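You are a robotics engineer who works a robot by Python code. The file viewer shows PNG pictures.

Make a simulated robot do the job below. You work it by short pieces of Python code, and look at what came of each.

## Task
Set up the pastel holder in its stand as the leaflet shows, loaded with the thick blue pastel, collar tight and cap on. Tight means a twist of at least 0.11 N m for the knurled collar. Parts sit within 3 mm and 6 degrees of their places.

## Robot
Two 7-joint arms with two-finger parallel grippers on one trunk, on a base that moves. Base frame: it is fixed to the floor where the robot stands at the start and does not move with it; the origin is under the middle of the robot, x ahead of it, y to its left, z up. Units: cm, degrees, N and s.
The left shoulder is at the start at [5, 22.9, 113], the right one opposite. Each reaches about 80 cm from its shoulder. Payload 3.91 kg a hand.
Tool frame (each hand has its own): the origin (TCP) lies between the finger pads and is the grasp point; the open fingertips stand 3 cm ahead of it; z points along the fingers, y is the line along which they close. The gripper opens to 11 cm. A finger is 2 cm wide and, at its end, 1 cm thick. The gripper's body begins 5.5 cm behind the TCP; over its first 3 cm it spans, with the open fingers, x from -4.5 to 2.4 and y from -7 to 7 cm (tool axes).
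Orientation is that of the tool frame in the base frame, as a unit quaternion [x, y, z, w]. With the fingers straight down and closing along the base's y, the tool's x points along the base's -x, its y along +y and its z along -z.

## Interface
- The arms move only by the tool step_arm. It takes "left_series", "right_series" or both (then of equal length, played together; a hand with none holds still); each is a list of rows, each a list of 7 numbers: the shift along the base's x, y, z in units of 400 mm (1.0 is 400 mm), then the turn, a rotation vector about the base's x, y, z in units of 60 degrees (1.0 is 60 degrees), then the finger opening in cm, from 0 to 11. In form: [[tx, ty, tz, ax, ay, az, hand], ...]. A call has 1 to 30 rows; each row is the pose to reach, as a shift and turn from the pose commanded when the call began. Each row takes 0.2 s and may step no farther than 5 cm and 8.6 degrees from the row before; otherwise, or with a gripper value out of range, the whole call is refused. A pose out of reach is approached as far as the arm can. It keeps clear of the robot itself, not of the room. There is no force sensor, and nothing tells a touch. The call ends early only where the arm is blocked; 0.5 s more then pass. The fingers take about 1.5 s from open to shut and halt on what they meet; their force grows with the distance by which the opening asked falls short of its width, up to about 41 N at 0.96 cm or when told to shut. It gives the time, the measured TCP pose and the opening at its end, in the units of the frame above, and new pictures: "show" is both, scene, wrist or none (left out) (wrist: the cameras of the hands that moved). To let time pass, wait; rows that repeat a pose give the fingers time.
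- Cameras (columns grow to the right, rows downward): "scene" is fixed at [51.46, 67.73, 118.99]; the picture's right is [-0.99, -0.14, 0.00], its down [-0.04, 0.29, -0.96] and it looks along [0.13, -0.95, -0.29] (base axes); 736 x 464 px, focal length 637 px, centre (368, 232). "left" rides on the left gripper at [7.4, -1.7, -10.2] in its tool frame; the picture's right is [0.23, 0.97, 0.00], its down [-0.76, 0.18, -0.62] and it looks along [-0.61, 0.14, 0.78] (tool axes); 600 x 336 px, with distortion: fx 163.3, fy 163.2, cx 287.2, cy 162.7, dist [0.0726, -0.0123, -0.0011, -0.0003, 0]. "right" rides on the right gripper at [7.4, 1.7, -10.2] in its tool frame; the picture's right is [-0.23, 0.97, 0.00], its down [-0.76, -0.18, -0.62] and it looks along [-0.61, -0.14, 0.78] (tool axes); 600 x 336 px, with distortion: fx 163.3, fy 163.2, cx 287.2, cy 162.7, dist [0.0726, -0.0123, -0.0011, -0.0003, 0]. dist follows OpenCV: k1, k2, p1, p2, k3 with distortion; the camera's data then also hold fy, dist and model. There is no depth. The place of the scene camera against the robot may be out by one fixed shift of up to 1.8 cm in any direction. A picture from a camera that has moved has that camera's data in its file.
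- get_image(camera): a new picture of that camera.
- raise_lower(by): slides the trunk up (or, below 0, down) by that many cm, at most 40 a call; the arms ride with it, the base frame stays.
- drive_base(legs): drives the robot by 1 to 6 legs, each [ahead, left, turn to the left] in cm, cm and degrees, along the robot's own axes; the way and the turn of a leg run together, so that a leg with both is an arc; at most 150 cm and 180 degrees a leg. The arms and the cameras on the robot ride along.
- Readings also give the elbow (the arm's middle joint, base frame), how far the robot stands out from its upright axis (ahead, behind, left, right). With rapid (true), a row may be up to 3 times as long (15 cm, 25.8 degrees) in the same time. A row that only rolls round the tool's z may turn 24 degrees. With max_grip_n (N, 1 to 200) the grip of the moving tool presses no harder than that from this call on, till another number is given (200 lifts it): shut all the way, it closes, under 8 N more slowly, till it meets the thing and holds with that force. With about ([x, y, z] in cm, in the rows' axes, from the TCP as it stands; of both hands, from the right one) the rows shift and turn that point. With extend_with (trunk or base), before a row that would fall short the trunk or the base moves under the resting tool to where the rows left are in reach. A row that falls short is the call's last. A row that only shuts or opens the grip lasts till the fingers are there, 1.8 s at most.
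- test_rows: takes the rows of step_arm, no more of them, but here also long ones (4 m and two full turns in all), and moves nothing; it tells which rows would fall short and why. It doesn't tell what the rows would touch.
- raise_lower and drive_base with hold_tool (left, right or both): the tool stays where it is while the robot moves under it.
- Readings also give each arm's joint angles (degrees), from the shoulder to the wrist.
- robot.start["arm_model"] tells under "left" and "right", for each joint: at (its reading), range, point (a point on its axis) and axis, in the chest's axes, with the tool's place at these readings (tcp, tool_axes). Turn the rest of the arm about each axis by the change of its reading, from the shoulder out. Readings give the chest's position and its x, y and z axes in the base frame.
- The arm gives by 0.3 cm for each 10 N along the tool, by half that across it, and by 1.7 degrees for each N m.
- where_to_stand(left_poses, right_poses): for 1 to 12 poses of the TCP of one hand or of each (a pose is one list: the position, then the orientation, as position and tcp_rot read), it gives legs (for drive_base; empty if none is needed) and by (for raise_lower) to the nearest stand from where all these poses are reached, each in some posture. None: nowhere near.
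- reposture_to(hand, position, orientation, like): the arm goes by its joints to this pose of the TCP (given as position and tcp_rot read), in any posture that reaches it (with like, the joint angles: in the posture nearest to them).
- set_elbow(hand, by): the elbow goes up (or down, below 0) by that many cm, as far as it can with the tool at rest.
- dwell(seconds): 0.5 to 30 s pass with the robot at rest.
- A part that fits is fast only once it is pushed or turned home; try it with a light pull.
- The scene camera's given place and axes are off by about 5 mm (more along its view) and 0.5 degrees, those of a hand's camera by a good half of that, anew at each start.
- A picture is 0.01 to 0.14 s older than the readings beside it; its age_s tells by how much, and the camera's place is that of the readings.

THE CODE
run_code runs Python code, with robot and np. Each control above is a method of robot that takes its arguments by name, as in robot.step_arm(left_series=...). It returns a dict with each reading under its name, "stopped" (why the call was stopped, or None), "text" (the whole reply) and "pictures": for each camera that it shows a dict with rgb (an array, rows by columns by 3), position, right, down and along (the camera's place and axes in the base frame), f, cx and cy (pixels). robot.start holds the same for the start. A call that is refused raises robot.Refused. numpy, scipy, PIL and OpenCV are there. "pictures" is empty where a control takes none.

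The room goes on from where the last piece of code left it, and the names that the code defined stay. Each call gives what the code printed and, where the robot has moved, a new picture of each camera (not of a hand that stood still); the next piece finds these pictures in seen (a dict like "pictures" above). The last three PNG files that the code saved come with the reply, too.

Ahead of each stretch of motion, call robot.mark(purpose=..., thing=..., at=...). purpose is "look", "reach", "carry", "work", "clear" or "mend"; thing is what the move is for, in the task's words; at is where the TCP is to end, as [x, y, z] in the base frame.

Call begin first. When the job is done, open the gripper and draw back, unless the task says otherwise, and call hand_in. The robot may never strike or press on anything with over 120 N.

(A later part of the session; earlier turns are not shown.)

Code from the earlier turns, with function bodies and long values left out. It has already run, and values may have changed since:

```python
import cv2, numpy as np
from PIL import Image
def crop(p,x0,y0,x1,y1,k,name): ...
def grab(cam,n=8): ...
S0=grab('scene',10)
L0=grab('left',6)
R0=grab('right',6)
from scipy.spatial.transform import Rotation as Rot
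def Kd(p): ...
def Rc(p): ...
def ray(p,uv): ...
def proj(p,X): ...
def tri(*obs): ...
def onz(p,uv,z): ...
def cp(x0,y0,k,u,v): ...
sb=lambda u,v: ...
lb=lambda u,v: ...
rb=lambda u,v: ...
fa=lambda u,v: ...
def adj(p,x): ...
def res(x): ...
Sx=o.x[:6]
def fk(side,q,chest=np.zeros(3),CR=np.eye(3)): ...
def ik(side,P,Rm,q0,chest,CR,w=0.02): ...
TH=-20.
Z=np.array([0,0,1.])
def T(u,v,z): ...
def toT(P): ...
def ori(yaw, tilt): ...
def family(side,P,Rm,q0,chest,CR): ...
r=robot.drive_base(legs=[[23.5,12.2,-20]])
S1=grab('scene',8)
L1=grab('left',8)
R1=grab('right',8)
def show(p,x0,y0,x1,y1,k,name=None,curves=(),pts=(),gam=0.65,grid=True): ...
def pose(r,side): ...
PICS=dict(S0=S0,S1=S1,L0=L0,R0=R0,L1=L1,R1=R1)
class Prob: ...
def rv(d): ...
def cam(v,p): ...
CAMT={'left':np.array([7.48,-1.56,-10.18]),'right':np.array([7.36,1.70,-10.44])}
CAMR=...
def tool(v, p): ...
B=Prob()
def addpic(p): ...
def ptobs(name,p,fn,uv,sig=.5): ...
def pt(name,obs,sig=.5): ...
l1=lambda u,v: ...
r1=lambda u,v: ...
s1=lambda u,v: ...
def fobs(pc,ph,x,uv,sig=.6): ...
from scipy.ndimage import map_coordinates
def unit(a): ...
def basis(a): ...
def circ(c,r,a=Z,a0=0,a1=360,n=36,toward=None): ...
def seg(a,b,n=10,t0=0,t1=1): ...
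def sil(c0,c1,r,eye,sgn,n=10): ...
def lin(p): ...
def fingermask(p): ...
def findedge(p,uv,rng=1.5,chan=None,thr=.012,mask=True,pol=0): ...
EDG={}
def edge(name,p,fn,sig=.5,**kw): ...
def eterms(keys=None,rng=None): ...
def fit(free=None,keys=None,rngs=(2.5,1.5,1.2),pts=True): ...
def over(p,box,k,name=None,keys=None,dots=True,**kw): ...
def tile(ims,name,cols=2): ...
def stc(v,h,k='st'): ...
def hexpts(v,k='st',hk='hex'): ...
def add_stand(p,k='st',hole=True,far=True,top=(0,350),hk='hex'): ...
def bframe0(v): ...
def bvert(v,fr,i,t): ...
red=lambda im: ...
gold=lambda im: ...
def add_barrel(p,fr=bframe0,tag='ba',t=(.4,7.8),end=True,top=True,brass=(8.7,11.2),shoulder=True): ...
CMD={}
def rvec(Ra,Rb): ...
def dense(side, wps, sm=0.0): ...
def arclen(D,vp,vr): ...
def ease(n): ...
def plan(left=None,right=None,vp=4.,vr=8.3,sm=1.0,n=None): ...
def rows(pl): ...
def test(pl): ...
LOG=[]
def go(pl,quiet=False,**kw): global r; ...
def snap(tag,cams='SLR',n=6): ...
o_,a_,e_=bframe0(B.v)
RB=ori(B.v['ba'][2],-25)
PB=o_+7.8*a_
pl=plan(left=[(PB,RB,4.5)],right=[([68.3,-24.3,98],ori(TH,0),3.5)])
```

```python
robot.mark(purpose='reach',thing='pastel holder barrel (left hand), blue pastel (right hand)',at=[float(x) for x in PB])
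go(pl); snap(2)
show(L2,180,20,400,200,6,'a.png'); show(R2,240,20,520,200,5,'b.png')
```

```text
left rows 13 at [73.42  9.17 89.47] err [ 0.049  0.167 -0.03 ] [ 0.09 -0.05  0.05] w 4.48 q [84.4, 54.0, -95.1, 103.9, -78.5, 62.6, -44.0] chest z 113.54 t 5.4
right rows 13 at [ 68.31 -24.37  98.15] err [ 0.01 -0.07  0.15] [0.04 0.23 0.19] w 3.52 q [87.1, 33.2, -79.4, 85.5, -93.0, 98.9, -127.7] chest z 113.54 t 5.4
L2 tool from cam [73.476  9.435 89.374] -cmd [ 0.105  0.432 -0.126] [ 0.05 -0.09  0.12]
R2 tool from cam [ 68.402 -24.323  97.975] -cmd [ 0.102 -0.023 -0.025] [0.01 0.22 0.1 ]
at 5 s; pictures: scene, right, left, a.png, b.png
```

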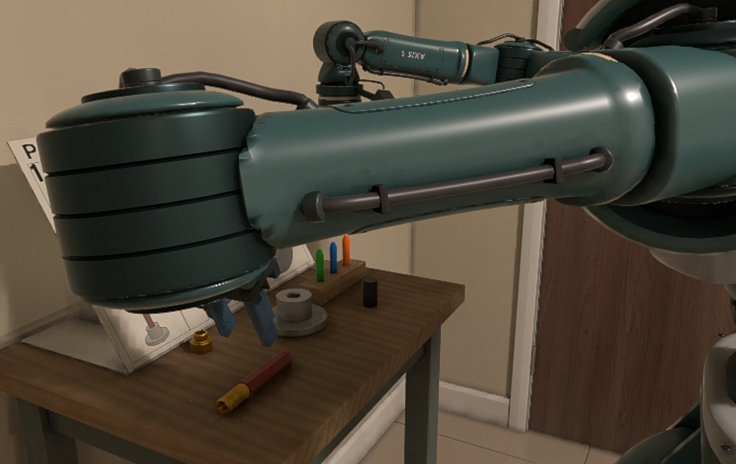

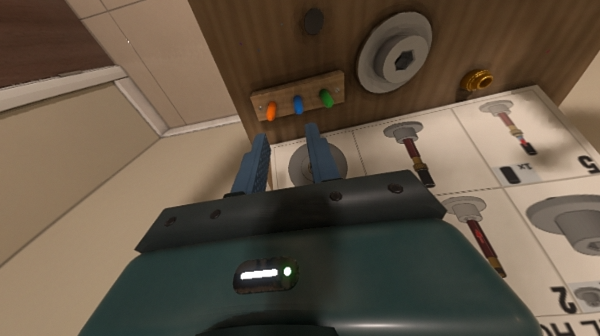

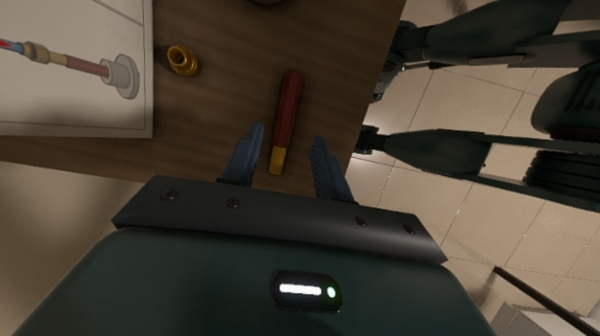

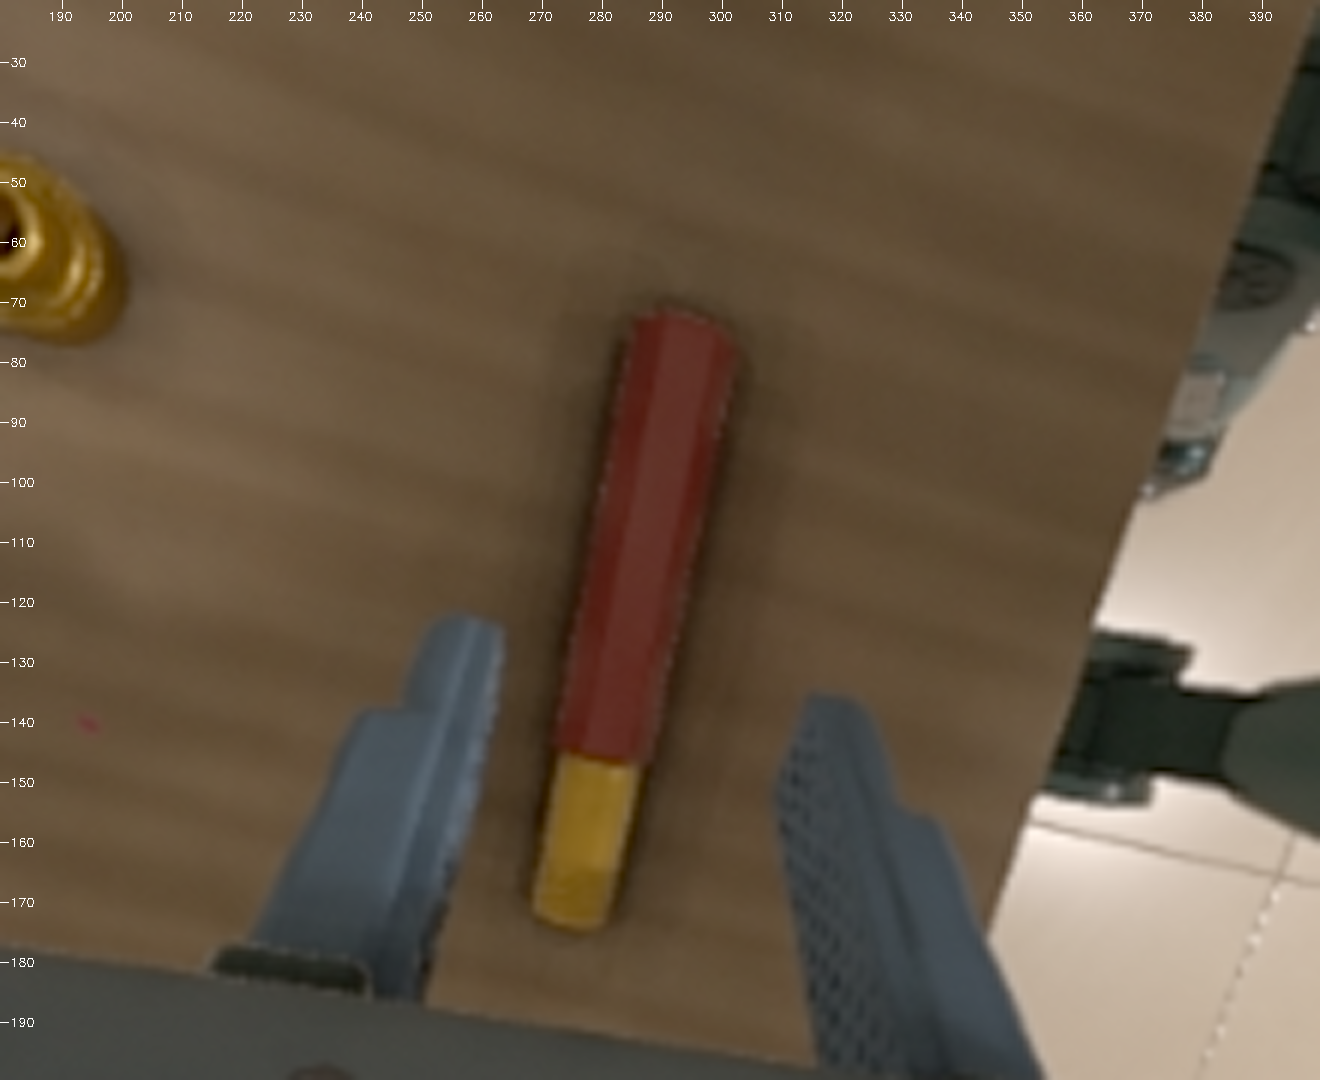

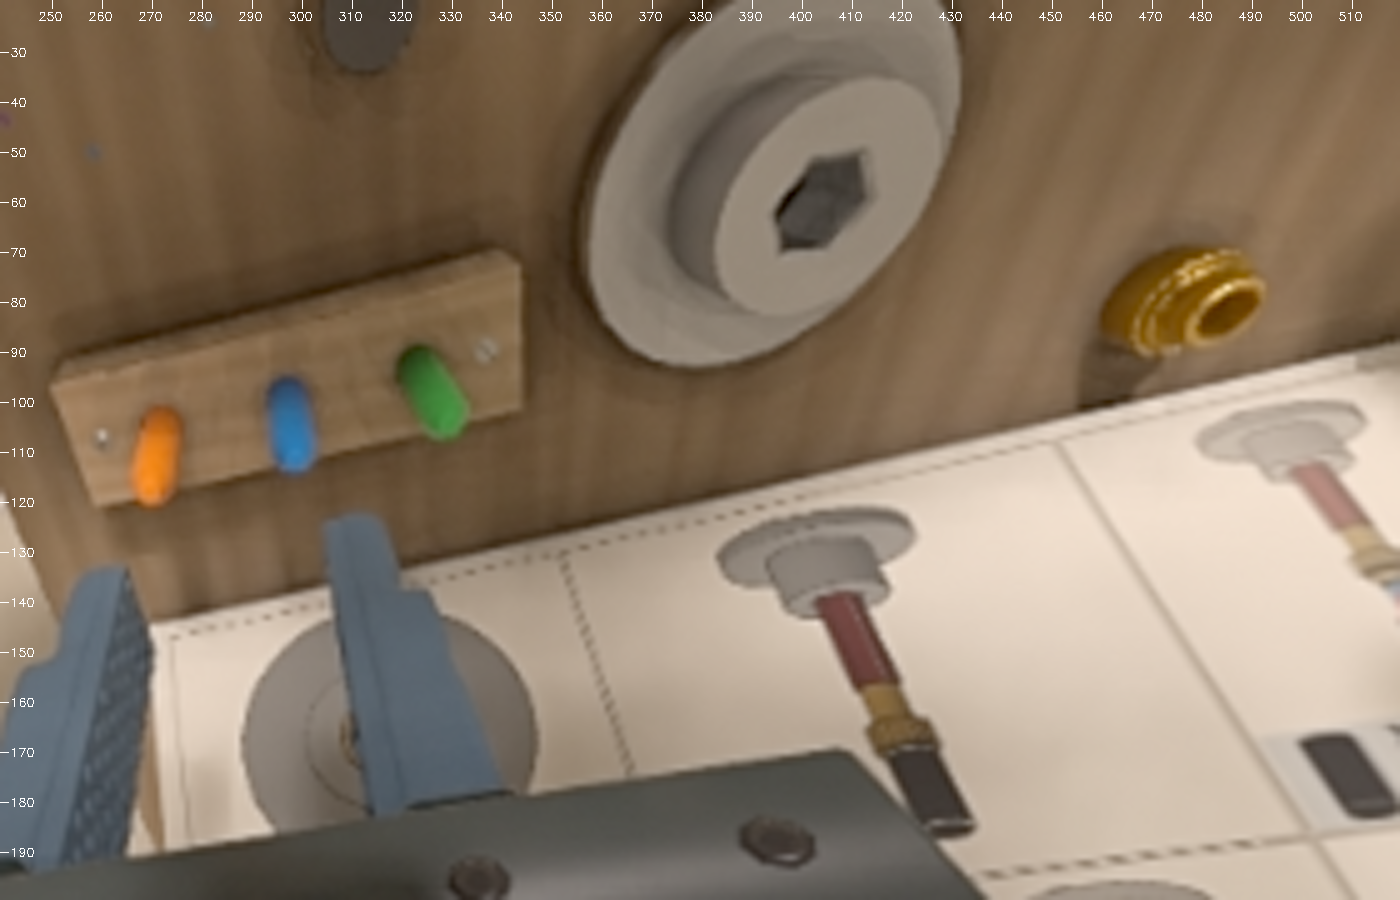

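```python
def addpic(p):
    PICS[p['id']]=p
    if p['side']!='scene': B.add('e_'+p['id'],np.zeros(6),[.09]*3+[.1]*3)
for p in list(PICS.values()): addpic(p)
def poseobs(p):
    B.terms.append(('read@'+p['id'],lambda v:(tool(v,p)[0]-p['P']-p['R']@v['o_'+p['side']])/.09))
    if 'cmd' in p: B.terms.append(('cmd@'+p['id'],lambda v:np.r_[(tool(v,p)[0]-p['cmd'][0]-v['c_'+p['side']][:3]-p['R']@v['o_'+p['side']])/.07]))
for sd in('left','right'): B.add('o_'+sd,np.zeros(3),.05); B.add('c_'+sd,np.zeros(3),.08)
for p in(L0,R0,L1,R1,L2,R2): poseobs(p)
red=lambda im:(im[...,0]-1.35*im[...,1])
gold=lambda im:(im[...,1]-1.45*im[...,2])
for k in [k for k in EDG if k.startswith('ba_') or k.startswith('hex')]: EDG.pop(k)
def hexpts(v,k='st',hk='hex'):
    c=stc(v,v['std'][3],k); an=np.radians(v[hk][1]+60*np.arange(7)); return c+v[hk][0]*np.stack([np.cos(an),np.sin(an),0*an],1)
for p in(S1,S2,L1,R1,L2): add_barrel(p)
for i in(1,2): edge('ba_face%d'%i,L2,lambda v,e,i=i:seg(bvert(v,bframe0,i,.5),bvert(v,bframe0,i,7.8),20),chan=lambda im:im[...,1],sig=.3)
add_stand(R2)
l2=lambda u,v:cp(180,20,6,u,v); r2=lambda u,v:cp(240,20,5,u,v)
w=L2['w']/2; fobs(L2,L2,[1,-w,3],l2(505,622)); fobs(L2,L2,[1,w,3],l2(805,692)); fobs(L2,L2,[-1,w,3],l2(774,792))
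w=R2['w']/2; fobs(R2,R2,[1,w,3],r2(324,518)); fobs(R2,R2,[1,-w,3],r2(129,565)); fobs(R2,R2,[-1,-w,3],r2(155,655))
B.v['hex'][:]=[1.15,21]
fit(['e_L2','e_R2'],rngs=(3,2)); fit(['hex'],rngs=(3,2)); tm=fit(rngs=(2,1.5,1.5))
for n in B.v: print(n,B.v[n],B.sd[n].round(2))
B.report(tm,1.2)
tile([over(R2,(350,5,440,100),7),over(L2,(240,60,335,180),6),over(S2,(205,340,300,420),7),over(L1,(265,80,335,125),10)],'a.png')
show(S2,195,280,295,355,10,'b.png')
```

```text
m_scene [ 0.323  1.128 -1.009  0.097  0.046 -0.207] [0.16 0.15 0.13 0.1  0.09 0.12]
m_left [-0.153 -0.055  0.023  0.097 -0.145  0.116] [0.05 0.05 0.06 0.13 0.12 0.11]
m_right [ 0.074 -0.122 -0.001  0.101 -0.033  0.041] [0.04 0.05 0.06 0.14 0.13 0.11]
e_L0 [ 0.03  -0.03   0.06  -0.007 -0.055 -0.002] [0.06 0.06 0.06 0.08 0.09 0.08]
e_R0 [ 0.001  0.023 -0.038  0.016  0.036  0.014] [0.06 0.07 0.06 0.09 0.09 0.09]
e_L1 [ 0.005  0.058 -0.105  0.068  0.075 -0.025] [0.05 0.06 0.05 0.08 0.09 0.08]
e_R1 [ 0.019 -0.035 -0.057 -0.031 -0.031 -0.031] [0.05 0.06 0.05 0.08 0.09 0.09]
zt [79.792] [0.08]
sp_or [79.108 10.811 79.775] [0.07 0.07 0.09]
sp_pu [64.436 -8.918 79.798] [0.06 0.07 0.09]
blue [ 69.545 -23.352  87.309] [0.11 0.14 0.14]
orange [ 68.163 -27.04   87.324] [0.11 0.16 0.15]
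green [ 70.937 -19.535  87.371] [0.11 0.13 0.14]
captop [ 63.035 -17.391  83.663] [0.07 0.09 0.11]
hole [72.602 -9.888 83.852] [0.08 0.13 0.12]
coltop [82.288 -0.542 82.156] [0.09 0.09 0.11]
leafTR [ 89.034 -37.709 106.065] [0.23 0.34 0.15]
leafBR [ 74.788 -32.68   80.318] [0.14 0.19 0.17]
leafBL [88.322  6.838 80.142] [0.1  0.1  0.12]
cornerL [66.857 21.125 79.367] [0.18 0.2  0.34]
cornerR [ 49.095 -27.356  79.494] [0.1  0.15 0.17]
st [72.593 -9.855] [0.05 0.05]
std [4.499 1.058 2.407 4.111] [0.01 0.03 0.01 0.03]
hex [1.101 0.261] [0.01 2.97]
ba [70.879  1.519 71.324] [0.05 0.05 0.14]
bad [ 1.655  8.427 12.02   0.71 ] [0.01 0.04 0.04 0.01]
e_L2 [-0.045 -0.148  0.116 -0.007  0.037  0.055] [0.05 0.05 0.05 0.1  0.1  0.09]
e_R2 [-0.063 -0.047  0.108 -0.033  0.023 -0.007] [0.05 0.05 0.05 0.09 0.09 0.1 ]
o_left [-0.037  0.009 -0.015] [0.04 0.04 0.04]
c_left [ 0.025  0.095 -0.005] [0.06 0.07 0.06]
o_right [-0.019 -0.001  0.016] [0.04 0.04 0.04]
c_right [ 0.009 -0.038  0.054] [0.06 0.06 0.06]
sp_orz 1 [-1.2]
finger@S0 2 [ 2.9 -0.7]
finger@L1 2 [-1.9  0.5]
finger@R1 2 [0.4 1.8]
cmd@L2 3 [ 0.3  2.1 -0.1]
finger@L2 2 [-2.2  1.1]
finger@R2 2 [-1.5  1.2]
finger@R2 2 [ 1.5 -0.9]
ba_sh5@S1 3 [-1.5 -1.9 -1.9]
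ba_sh5@S2 3 [-1.5 -1.9  0.1]
ba_br-1@R1 6 rms 1.24 mean -1.22
ba_br1@R1 8 rms 1.31 mean 0.82
ba_face1@L2 15 rms 1.41 mean 0.44
hex0@R2 4 rms 1.29 mean 1.28
hex1@R2 4 rms 1.40 mean 1.39
hex2@R2 4 rms 1.29 mean -1.23
at 5 s; pictures: a.png, b.png
```

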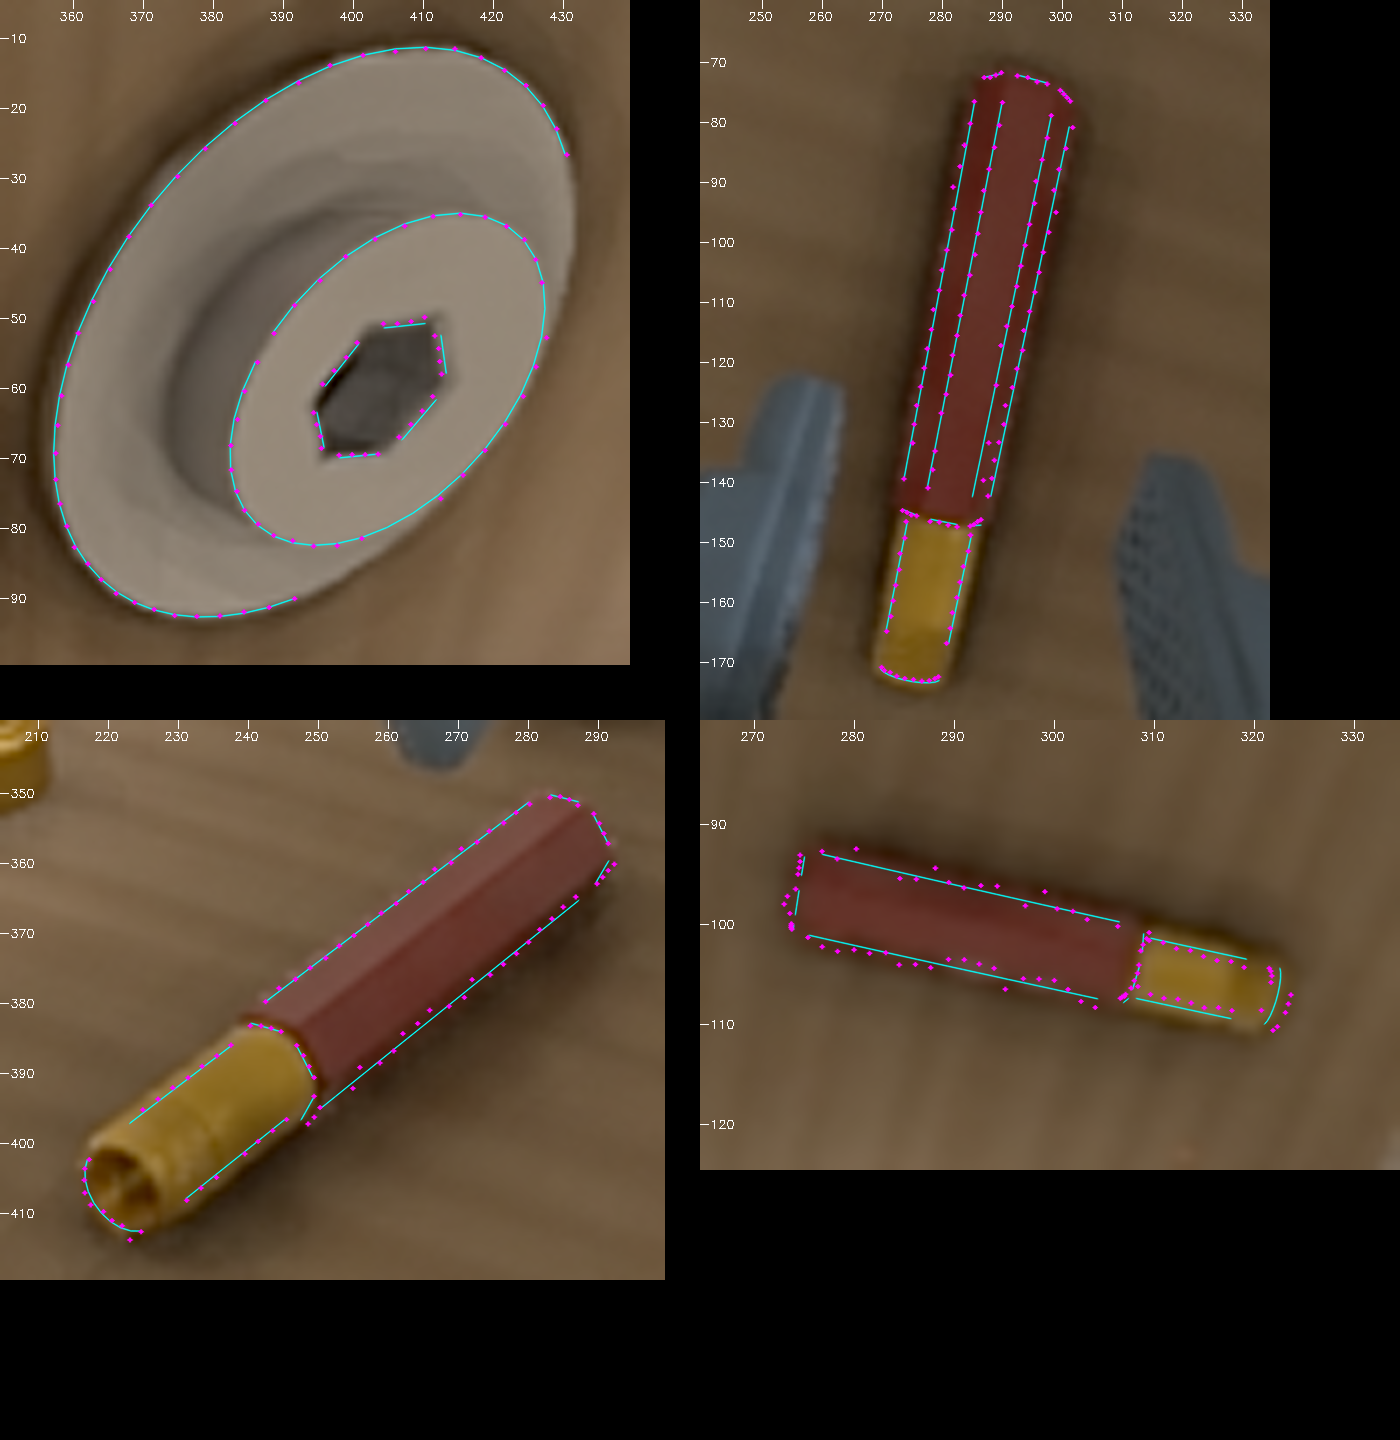

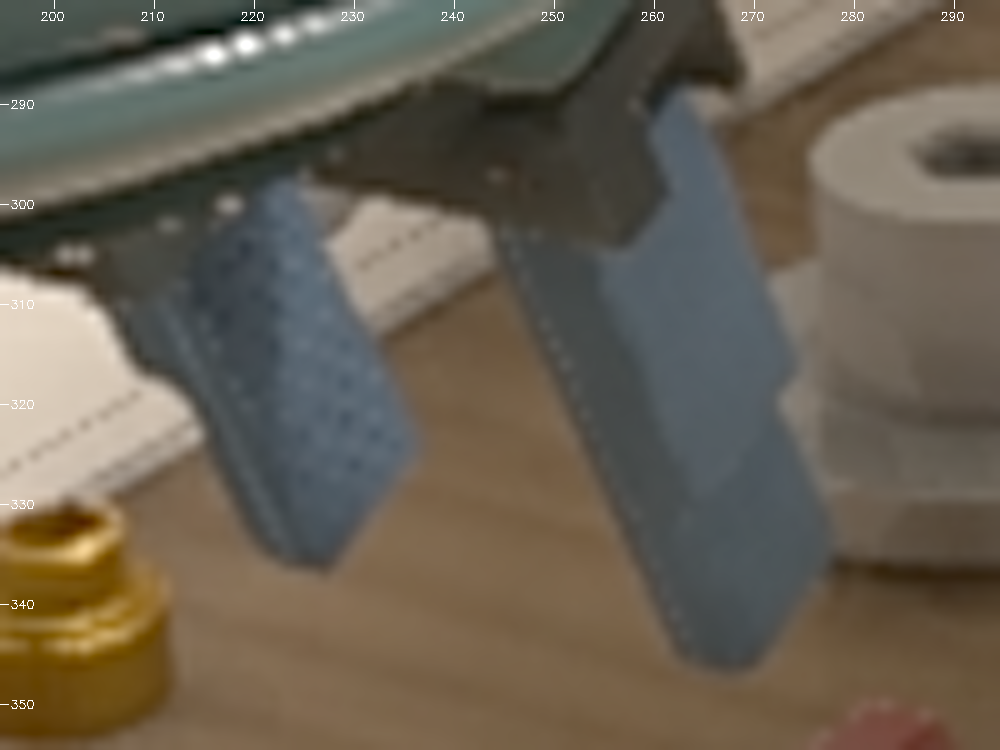

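```python
def rect(p,c,half,k=100,e1=(0,-1,0),e2=(-1,0,0),gam=.65):
    n=int(2*half*k); g=(np.arange(n)-n/2+.5)/k; X=np.array(c)+g[None,:,None]*np.array(e1)+g[:,None,None]*np.array(e2)
    uv=proj(cam(B.v,p),X.reshape(-1,3)).reshape(n,n,2).astype(np.float32)
    im=cv2.remap(lin(p),uv[...,0],uv[...,1],cv2.INTER_CUBIC); return np.ascontiguousarray(np.clip(np.clip(im,0,1)**gam*300,0,255).astype(np.uint8))
ims=[]
for p in(R2,L1,S0,S2):
    im=rect(p,stc(B.v,B.v['std'][3]),2.6,110); h=hexpts(B.v)-stc(B.v,B.v['std'][3]); 
    cv2.polylines(im,[(np.stack([-h[:,1],-h[:,0]],1)*110*1.3+286).astype(np.int32)],False,(0,255,255),1); ims.append(im)
tile(ims,'a.png')
s2=lambda u,v:cp(195,280,10,u,v); w=L2['w']/2
fobs(S2,L2,[-1,-w,3],s2(328,575)); fobs(S2,L2,[1,-w,3],s2(423,450)); fobs(S2,L2,[-1,w,3],s2(682,668)); fobs(S2,L2,[1,w+1,3],s2(840,548))
tm=fit(rngs=(1.5,1.5)); B.report(B.terms[-4:])
P,R=tool(B.v,L2); o_,a_,e_=bframe0(B.v); print(P,B.v['zt'],B.v['ba'],B.v['bad'],B.v['hex'])
print('barrel rel. TCP: along',(P-o_)@a_,'lateral',(P-o_)@e_,'height over table',P[2]-B.v['zt'])
```

```text
finger@S2 2 [0.  0.9]
finger@S2 2 [ 0.4 -0.8]
finger@S2 2 [-2.4 -0.5]
finger@S2 2 [-0.2 -0.9]
[73.399  9.286 89.447] [79.876] [70.883  1.528 71.28 ] [ 1.651  8.41  11.989  0.71 ] [1.1   0.361]
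barrel rel. TCP: along 8.155078889521398 lateral 0.10702714295058197 height over table [9.571]
at 5 s; pictures: a.png
```

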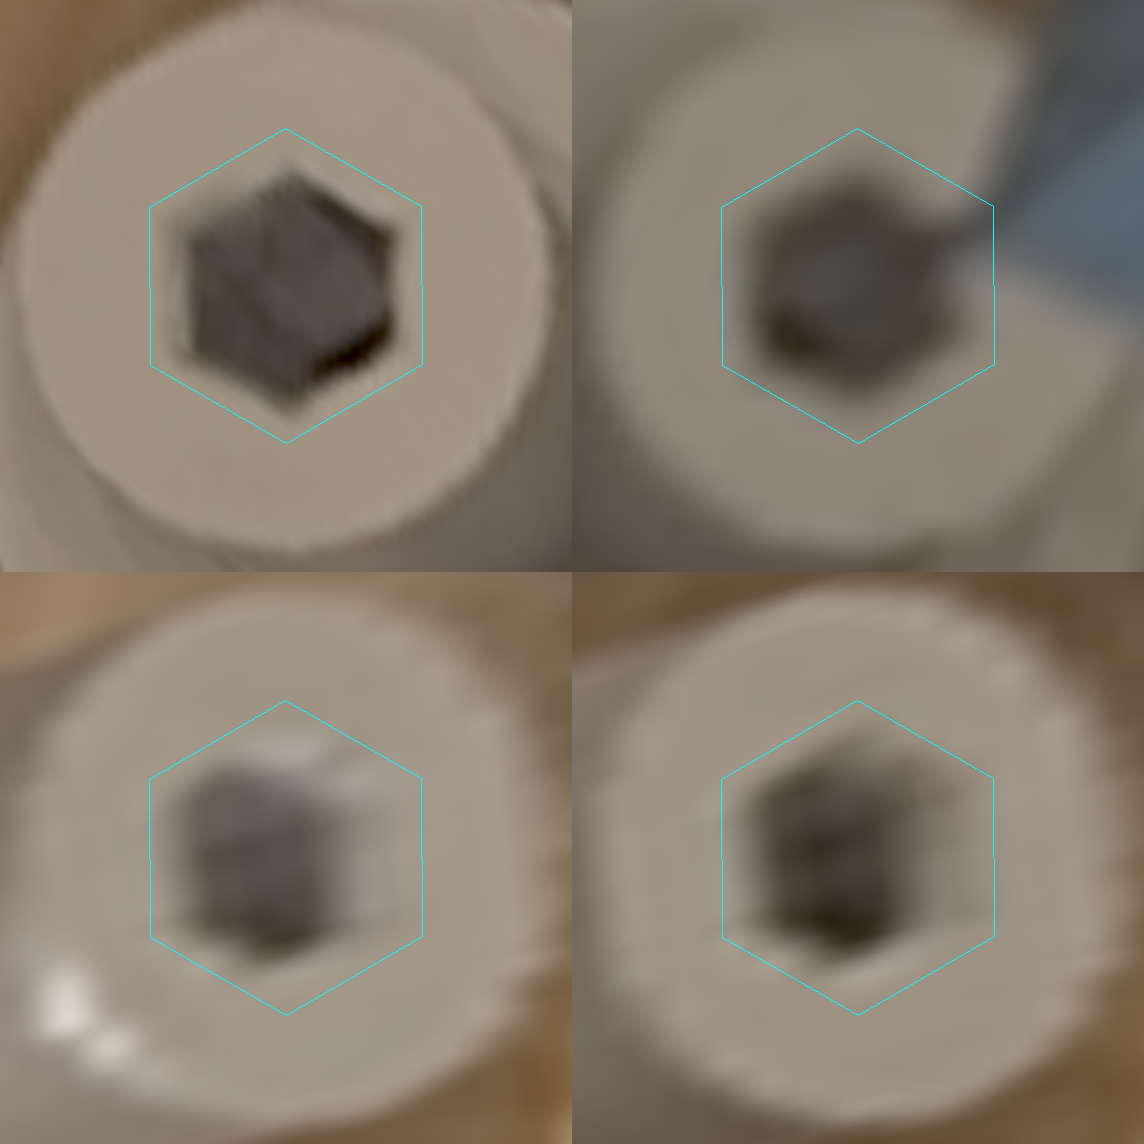

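```python
Pg=CMD['left'][0]-0.3*a_-0.10*e_+np.array([0,0,-6.26])
robot.mark(purpose='reach',thing='pastel holder barrel',at=[float(x) for x in Pg])
pl=plan(left=[(Pg,None,2.9)],vp=1.8); pl['left'].append((Pg,CMD['left'][1],0.))
go(pl,max_grip_n=25); snap(3,'SL')
show(L3,200,0,380,200,6,'a.png'); show(S3,170,290,330,430,8,'b.png')
```

```text
left rows 7 at [73.45  8.86 83.51] err [0.081 0.173 0.27 ] [ 0.33 -0.15  0.15] w 1.97 q [77.6, 51.3, -97.2, 99.8, -82.6, 56.4, -46.2] chest z 113.54 t 7.8
L3 tool from cam [73.572  8.983 83.323] -cmd [0.203 0.297 0.083] [ 0.22 -0.1   0.04]
at 8 s; pictures: scene, left, a.png, b.png
```

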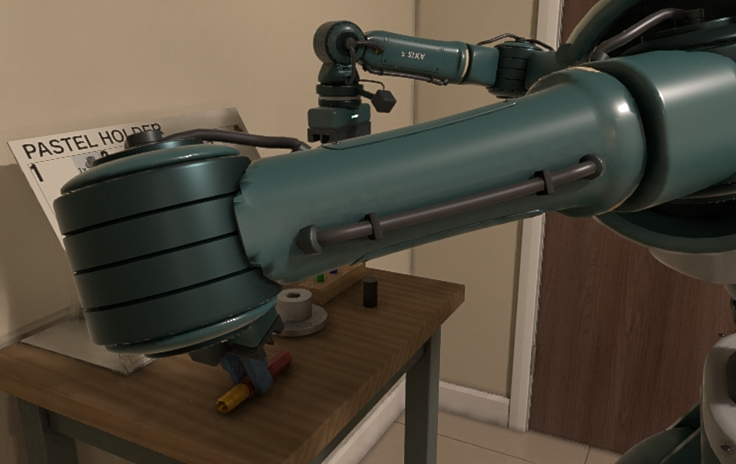

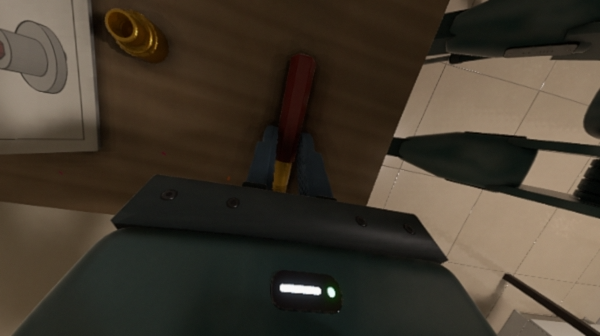

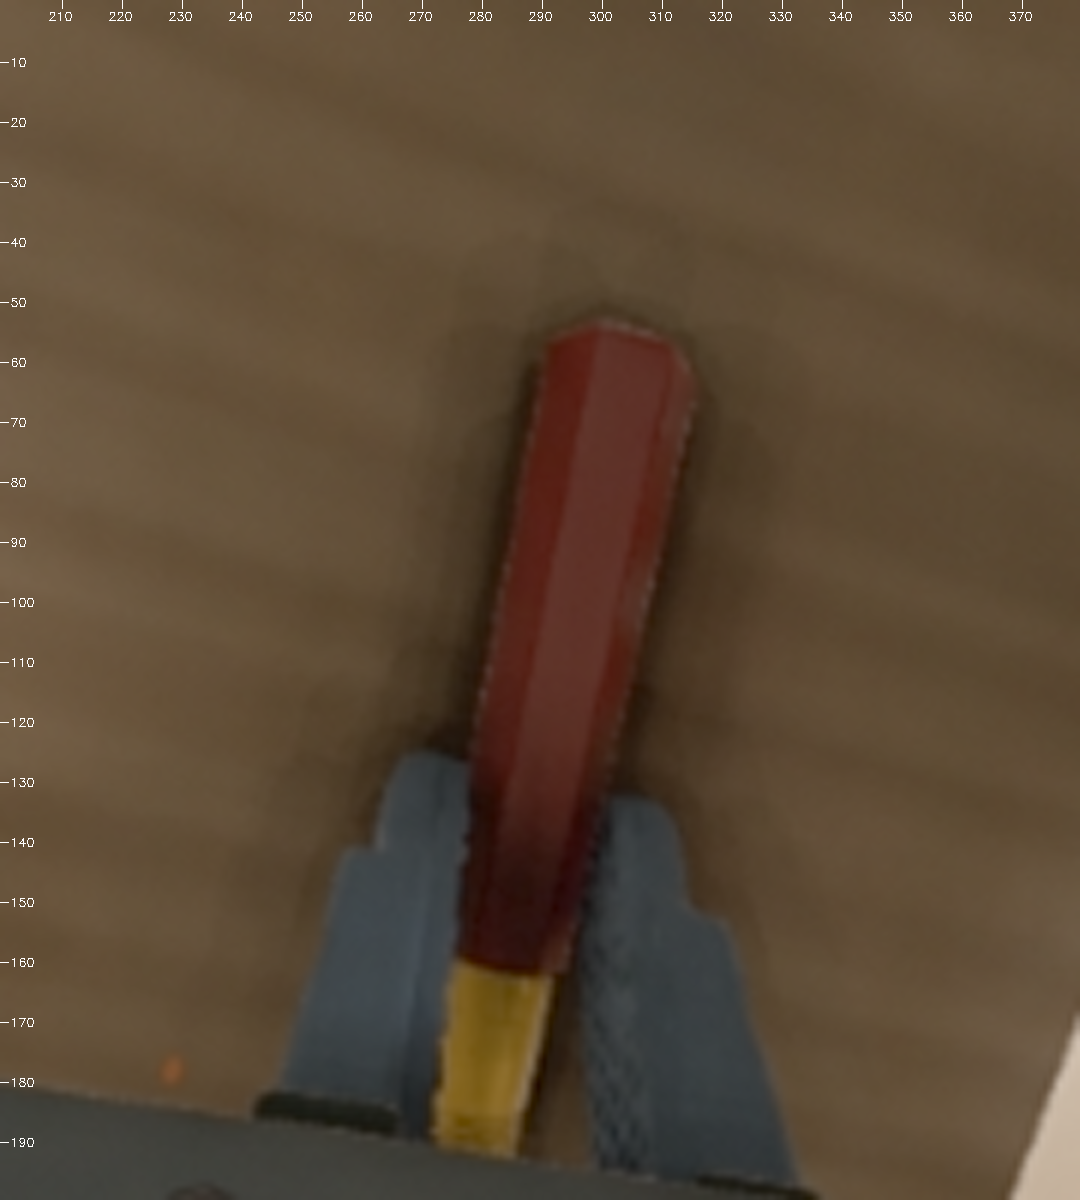

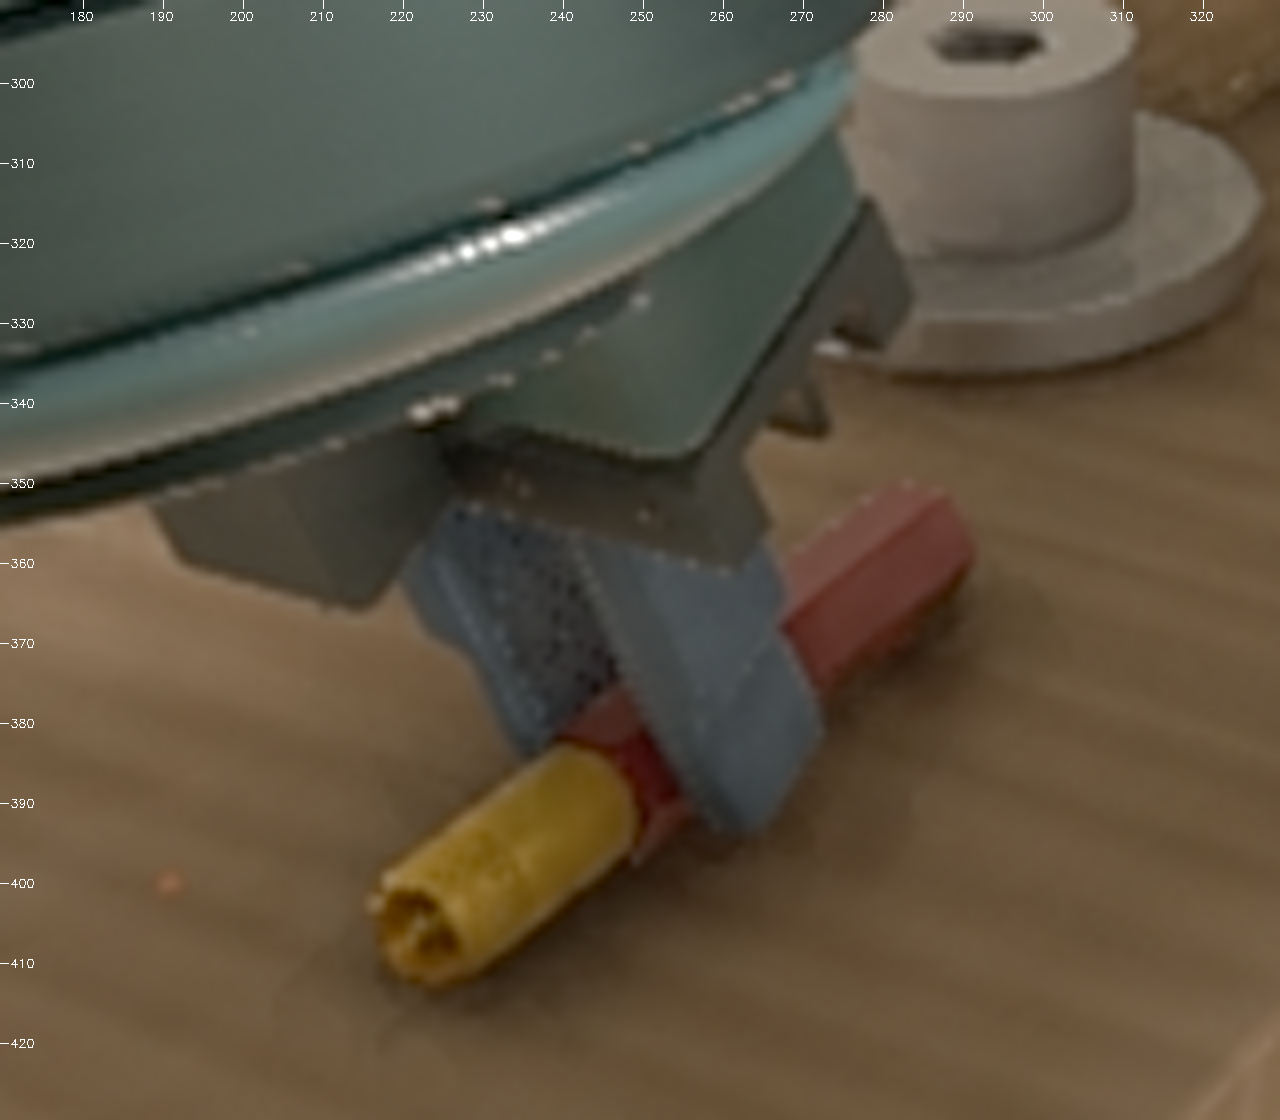

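```python
poseobs(L3); ptobs('sp_or',L3,lambda v:v['sp_or'],cp(200,0,6,172,1070),.3)
B.prior['bad']=(np.array([1.7,8.4,12.0,.75]),np.array([.005,.2,.2,.03]))
add_barrel(L3,t=(.4,5.5),top=False,brass=(8.7,10.2))
for i in(1,2): edge('ba_face%d'%i,L3,lambda v,e,i=i:seg(bvert(v,bframe0,i,.5),bvert(v,bframe0,i,5.5),20),chan=lambda im:im[...,1],sig=.3)
fit(['e_L3'],rngs=(3,2)); fit(rngs=(1.5,1.5))
P,R=tool(B.v,L3); o_,a_,e_=bframe0(B.v); print(P,P-CMD['left'][0],B.v['zt'],B.v['e_L3'])
bo,bA,bE=R.T@(o_-P),R.T@a_,R.T@e_; print('in tool',bo,bA,bE)
over(L3,(240,30,350,200),6,'a.png')
RI=ori(-30+.4,65); print('axis',RI@bA)
hole=stc(B.v,B.v['std'][3]); PI=hole+np.array([0,0,1.6])-RI@bo; print(PI)
R0_=CMD['left'][1]; d=rvec(RI,R0_); print(np.linalg.norm(d))
wps=[(CMD['left'][0]+[0,0,3],rv(d*.03)@R0_,0)]
for t,h in((.3,86.0),(.6,87.6),(.85,87.4)):
    Rt=rv(d*t)@R0_; e=o_+(hole-o_)*t; e[2]=h; wps.append((e-Rt@bo,Rt,0))
wps.append((PI,RI,0))
pl=plan(left=wps); test(pl)
for P,R,w in pl['left']: print('tcp',toT(P).round(1),'end',toT(P+R@bo).round(1),'cam',toT(P+R@CAMT['left']).round(1),'wrist',toT(P-19*R[:,2]).round(1))
print(toT(CMD['right'][0]))
```

```text
[73.402  8.898 83.269] [0.033 0.211 0.029] [79.806] [-0.159 -0.079 -0.053 -0.034  0.064 -0.067]
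in tool [ 5.93  -0.029  5.624] [-0.908  0.    -0.42 ] [0.    1.    0.001]
axis [ 0.003 -0.001  1.   ]
[70.41  -8.544 93.29 ]
126.52566555683994
18 rows: every row is in reach
tcp [-5.2 17.5 84.7] end [-5.1  9.7 82. ] cam [-3.9 14.8 97.1] wrist [ -5.6  25.2 102.1]
tcp [-4.9 17.  86.8] end [-5.1  9.4 83.7] cam [-4.5 13.6 99.1] wrist [ -5.9  23.8 104.5]
tcp [-4.2 16.  87.9] end [-4.7  8.7 84.3] cam [-5.1 11.7 99.9] wrist [ -6.1  21.7 106. ]
tcp [-3.6 14.9 89.1] end [-4.3  8.  84.9] cam [ -5.8  10.  100.6] wrist [ -6.5  19.6 107.3]
tcp [-2.9 13.9 90.2] end [-3.9  7.4 85.5] cam [ -6.5   8.5 101.2] wrist [ -7.   17.6 108.4]
tcp [-2.3 12.9 91.3] end [-3.4  6.8 86. ] cam [ -7.2   7.1 101.5] wrist [ -7.6  15.7 109.4]
tcp [-2.  11.7 92.1] end [-3.2  6.1 86.3] cam [ -8.3   5.7 101.4] wrist [ -8.6  13.7 109.8]
tcp [-1.8 10.6 92.9] end [-2.9  5.5 86.6] cam [ -9.3   4.5 101.2] wrist [ -9.7  11.9 110.1]
tcp [-1.6  9.4 93.6] end [-2.6  4.9 86.9] cam [-10.2   3.4 100.8] wrist [-10.8  10.3 110.2]
tcp [-1.4  8.3 94.4] end [-2.1  4.3 87.3] cam [-11.    2.6 100.4] wrist [-11.8   8.8 110.2]
tcp [-1.2  7.1 94.9] end [-1.7  3.7 87.5] cam [-11.8   1.9  99.8] wrist [-12.9   7.5 109.9]
tcp [-1.3  6.  95.1] end [-1.4  3.1 87.4] cam [-12.6   1.3  98.7] wrist [-14.1   6.3 109.1]
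tcp [-1.4  4.8 95.2] end [-1.1  2.5 87.3] cam [-13.3   0.9  97.5] wrist [-15.3   5.3 108.1]
tcp [-1.5  3.6 95.3] end [-0.7  1.8 87.3] cam [-13.8   0.7  96.4] wrist [-16.3   4.5 107.1]
tcp [-1.6  2.5 95.2] end [-0.3  1.2 87.2] cam [-14.2   0.5  95.1] wrist [-17.3   3.8 105.8]
tcp [-1.8  1.5 94.3] end [ 0.   0.6 86.4] cam [-14.5   0.6  93.1] wrist [-18.2   3.4 103.8]
tcp [-2.   0.7 93.6] end [ 0.3  0.1 85.8] cam [-14.6   0.7  91.6] wrist [-18.8   3.2 102.1]
tcp [-2.1  0.3 93.3] end [ 0.4 -0.2 85.5] cam [-14.6   0.8  90.8] wrist [-19.1   3.1 101.3]
[  1.303 -15.276  98.   ]
at 8 s; pictures: scene, a.png
```

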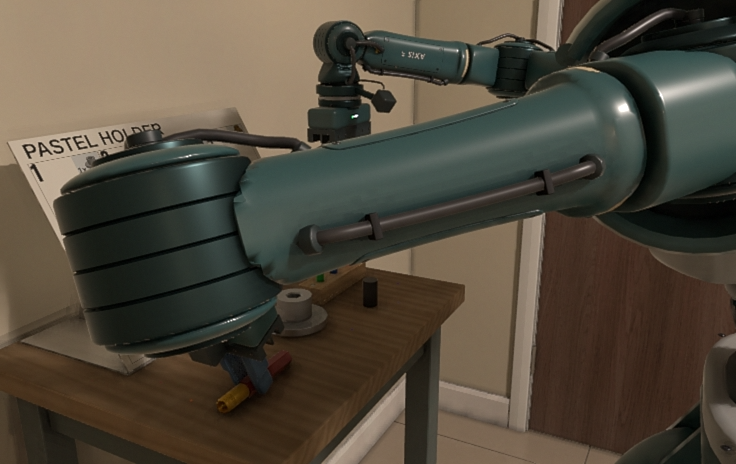

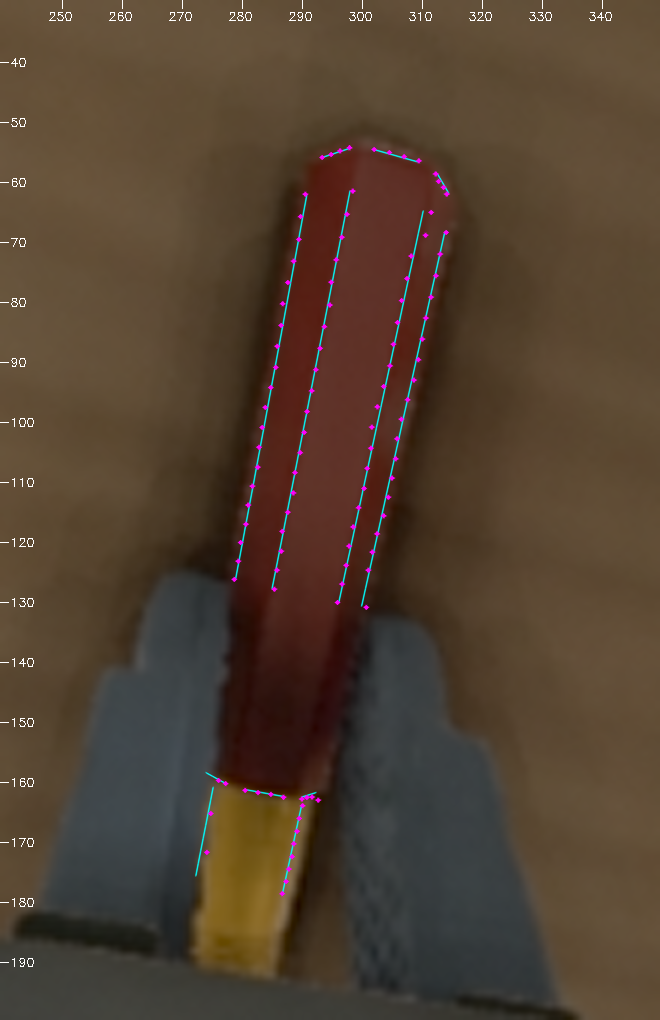

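```python
robot.mark(purpose='carry',thing='pastel holder barrel to the stand',at=[float(x) for x in PI])
go(pl); snap(4)
show(L4,210,0,390,200,6,'a.png'); show(S4,230,170,380,345,7,'b.png'); show(R4,340,0,560,150,6,'c.png')
```

```text
left rows 18 at [70.48 -8.46 93.26] err [ 0.07   0.084 -0.03 ] [-0.34 -0.15 -0.13] w 1.97 q [99.1, 11.8, -123.9, 116.4, -163.6, 79.8, -58.5] chest z 113.79 t 11.8
L4 tool from cam [70.257 -8.485 93.315] -cmd [-0.153  0.059  0.025] [-0.31 -0.21 -0.18]
R4 tool from cam [ 68.459 -24.336  98.053] -cmd [ 0.159 -0.036  0.053] [0.04 0.31 0.01]
at 12 s; pictures: scene, left, a.png, b.png, c.png
```

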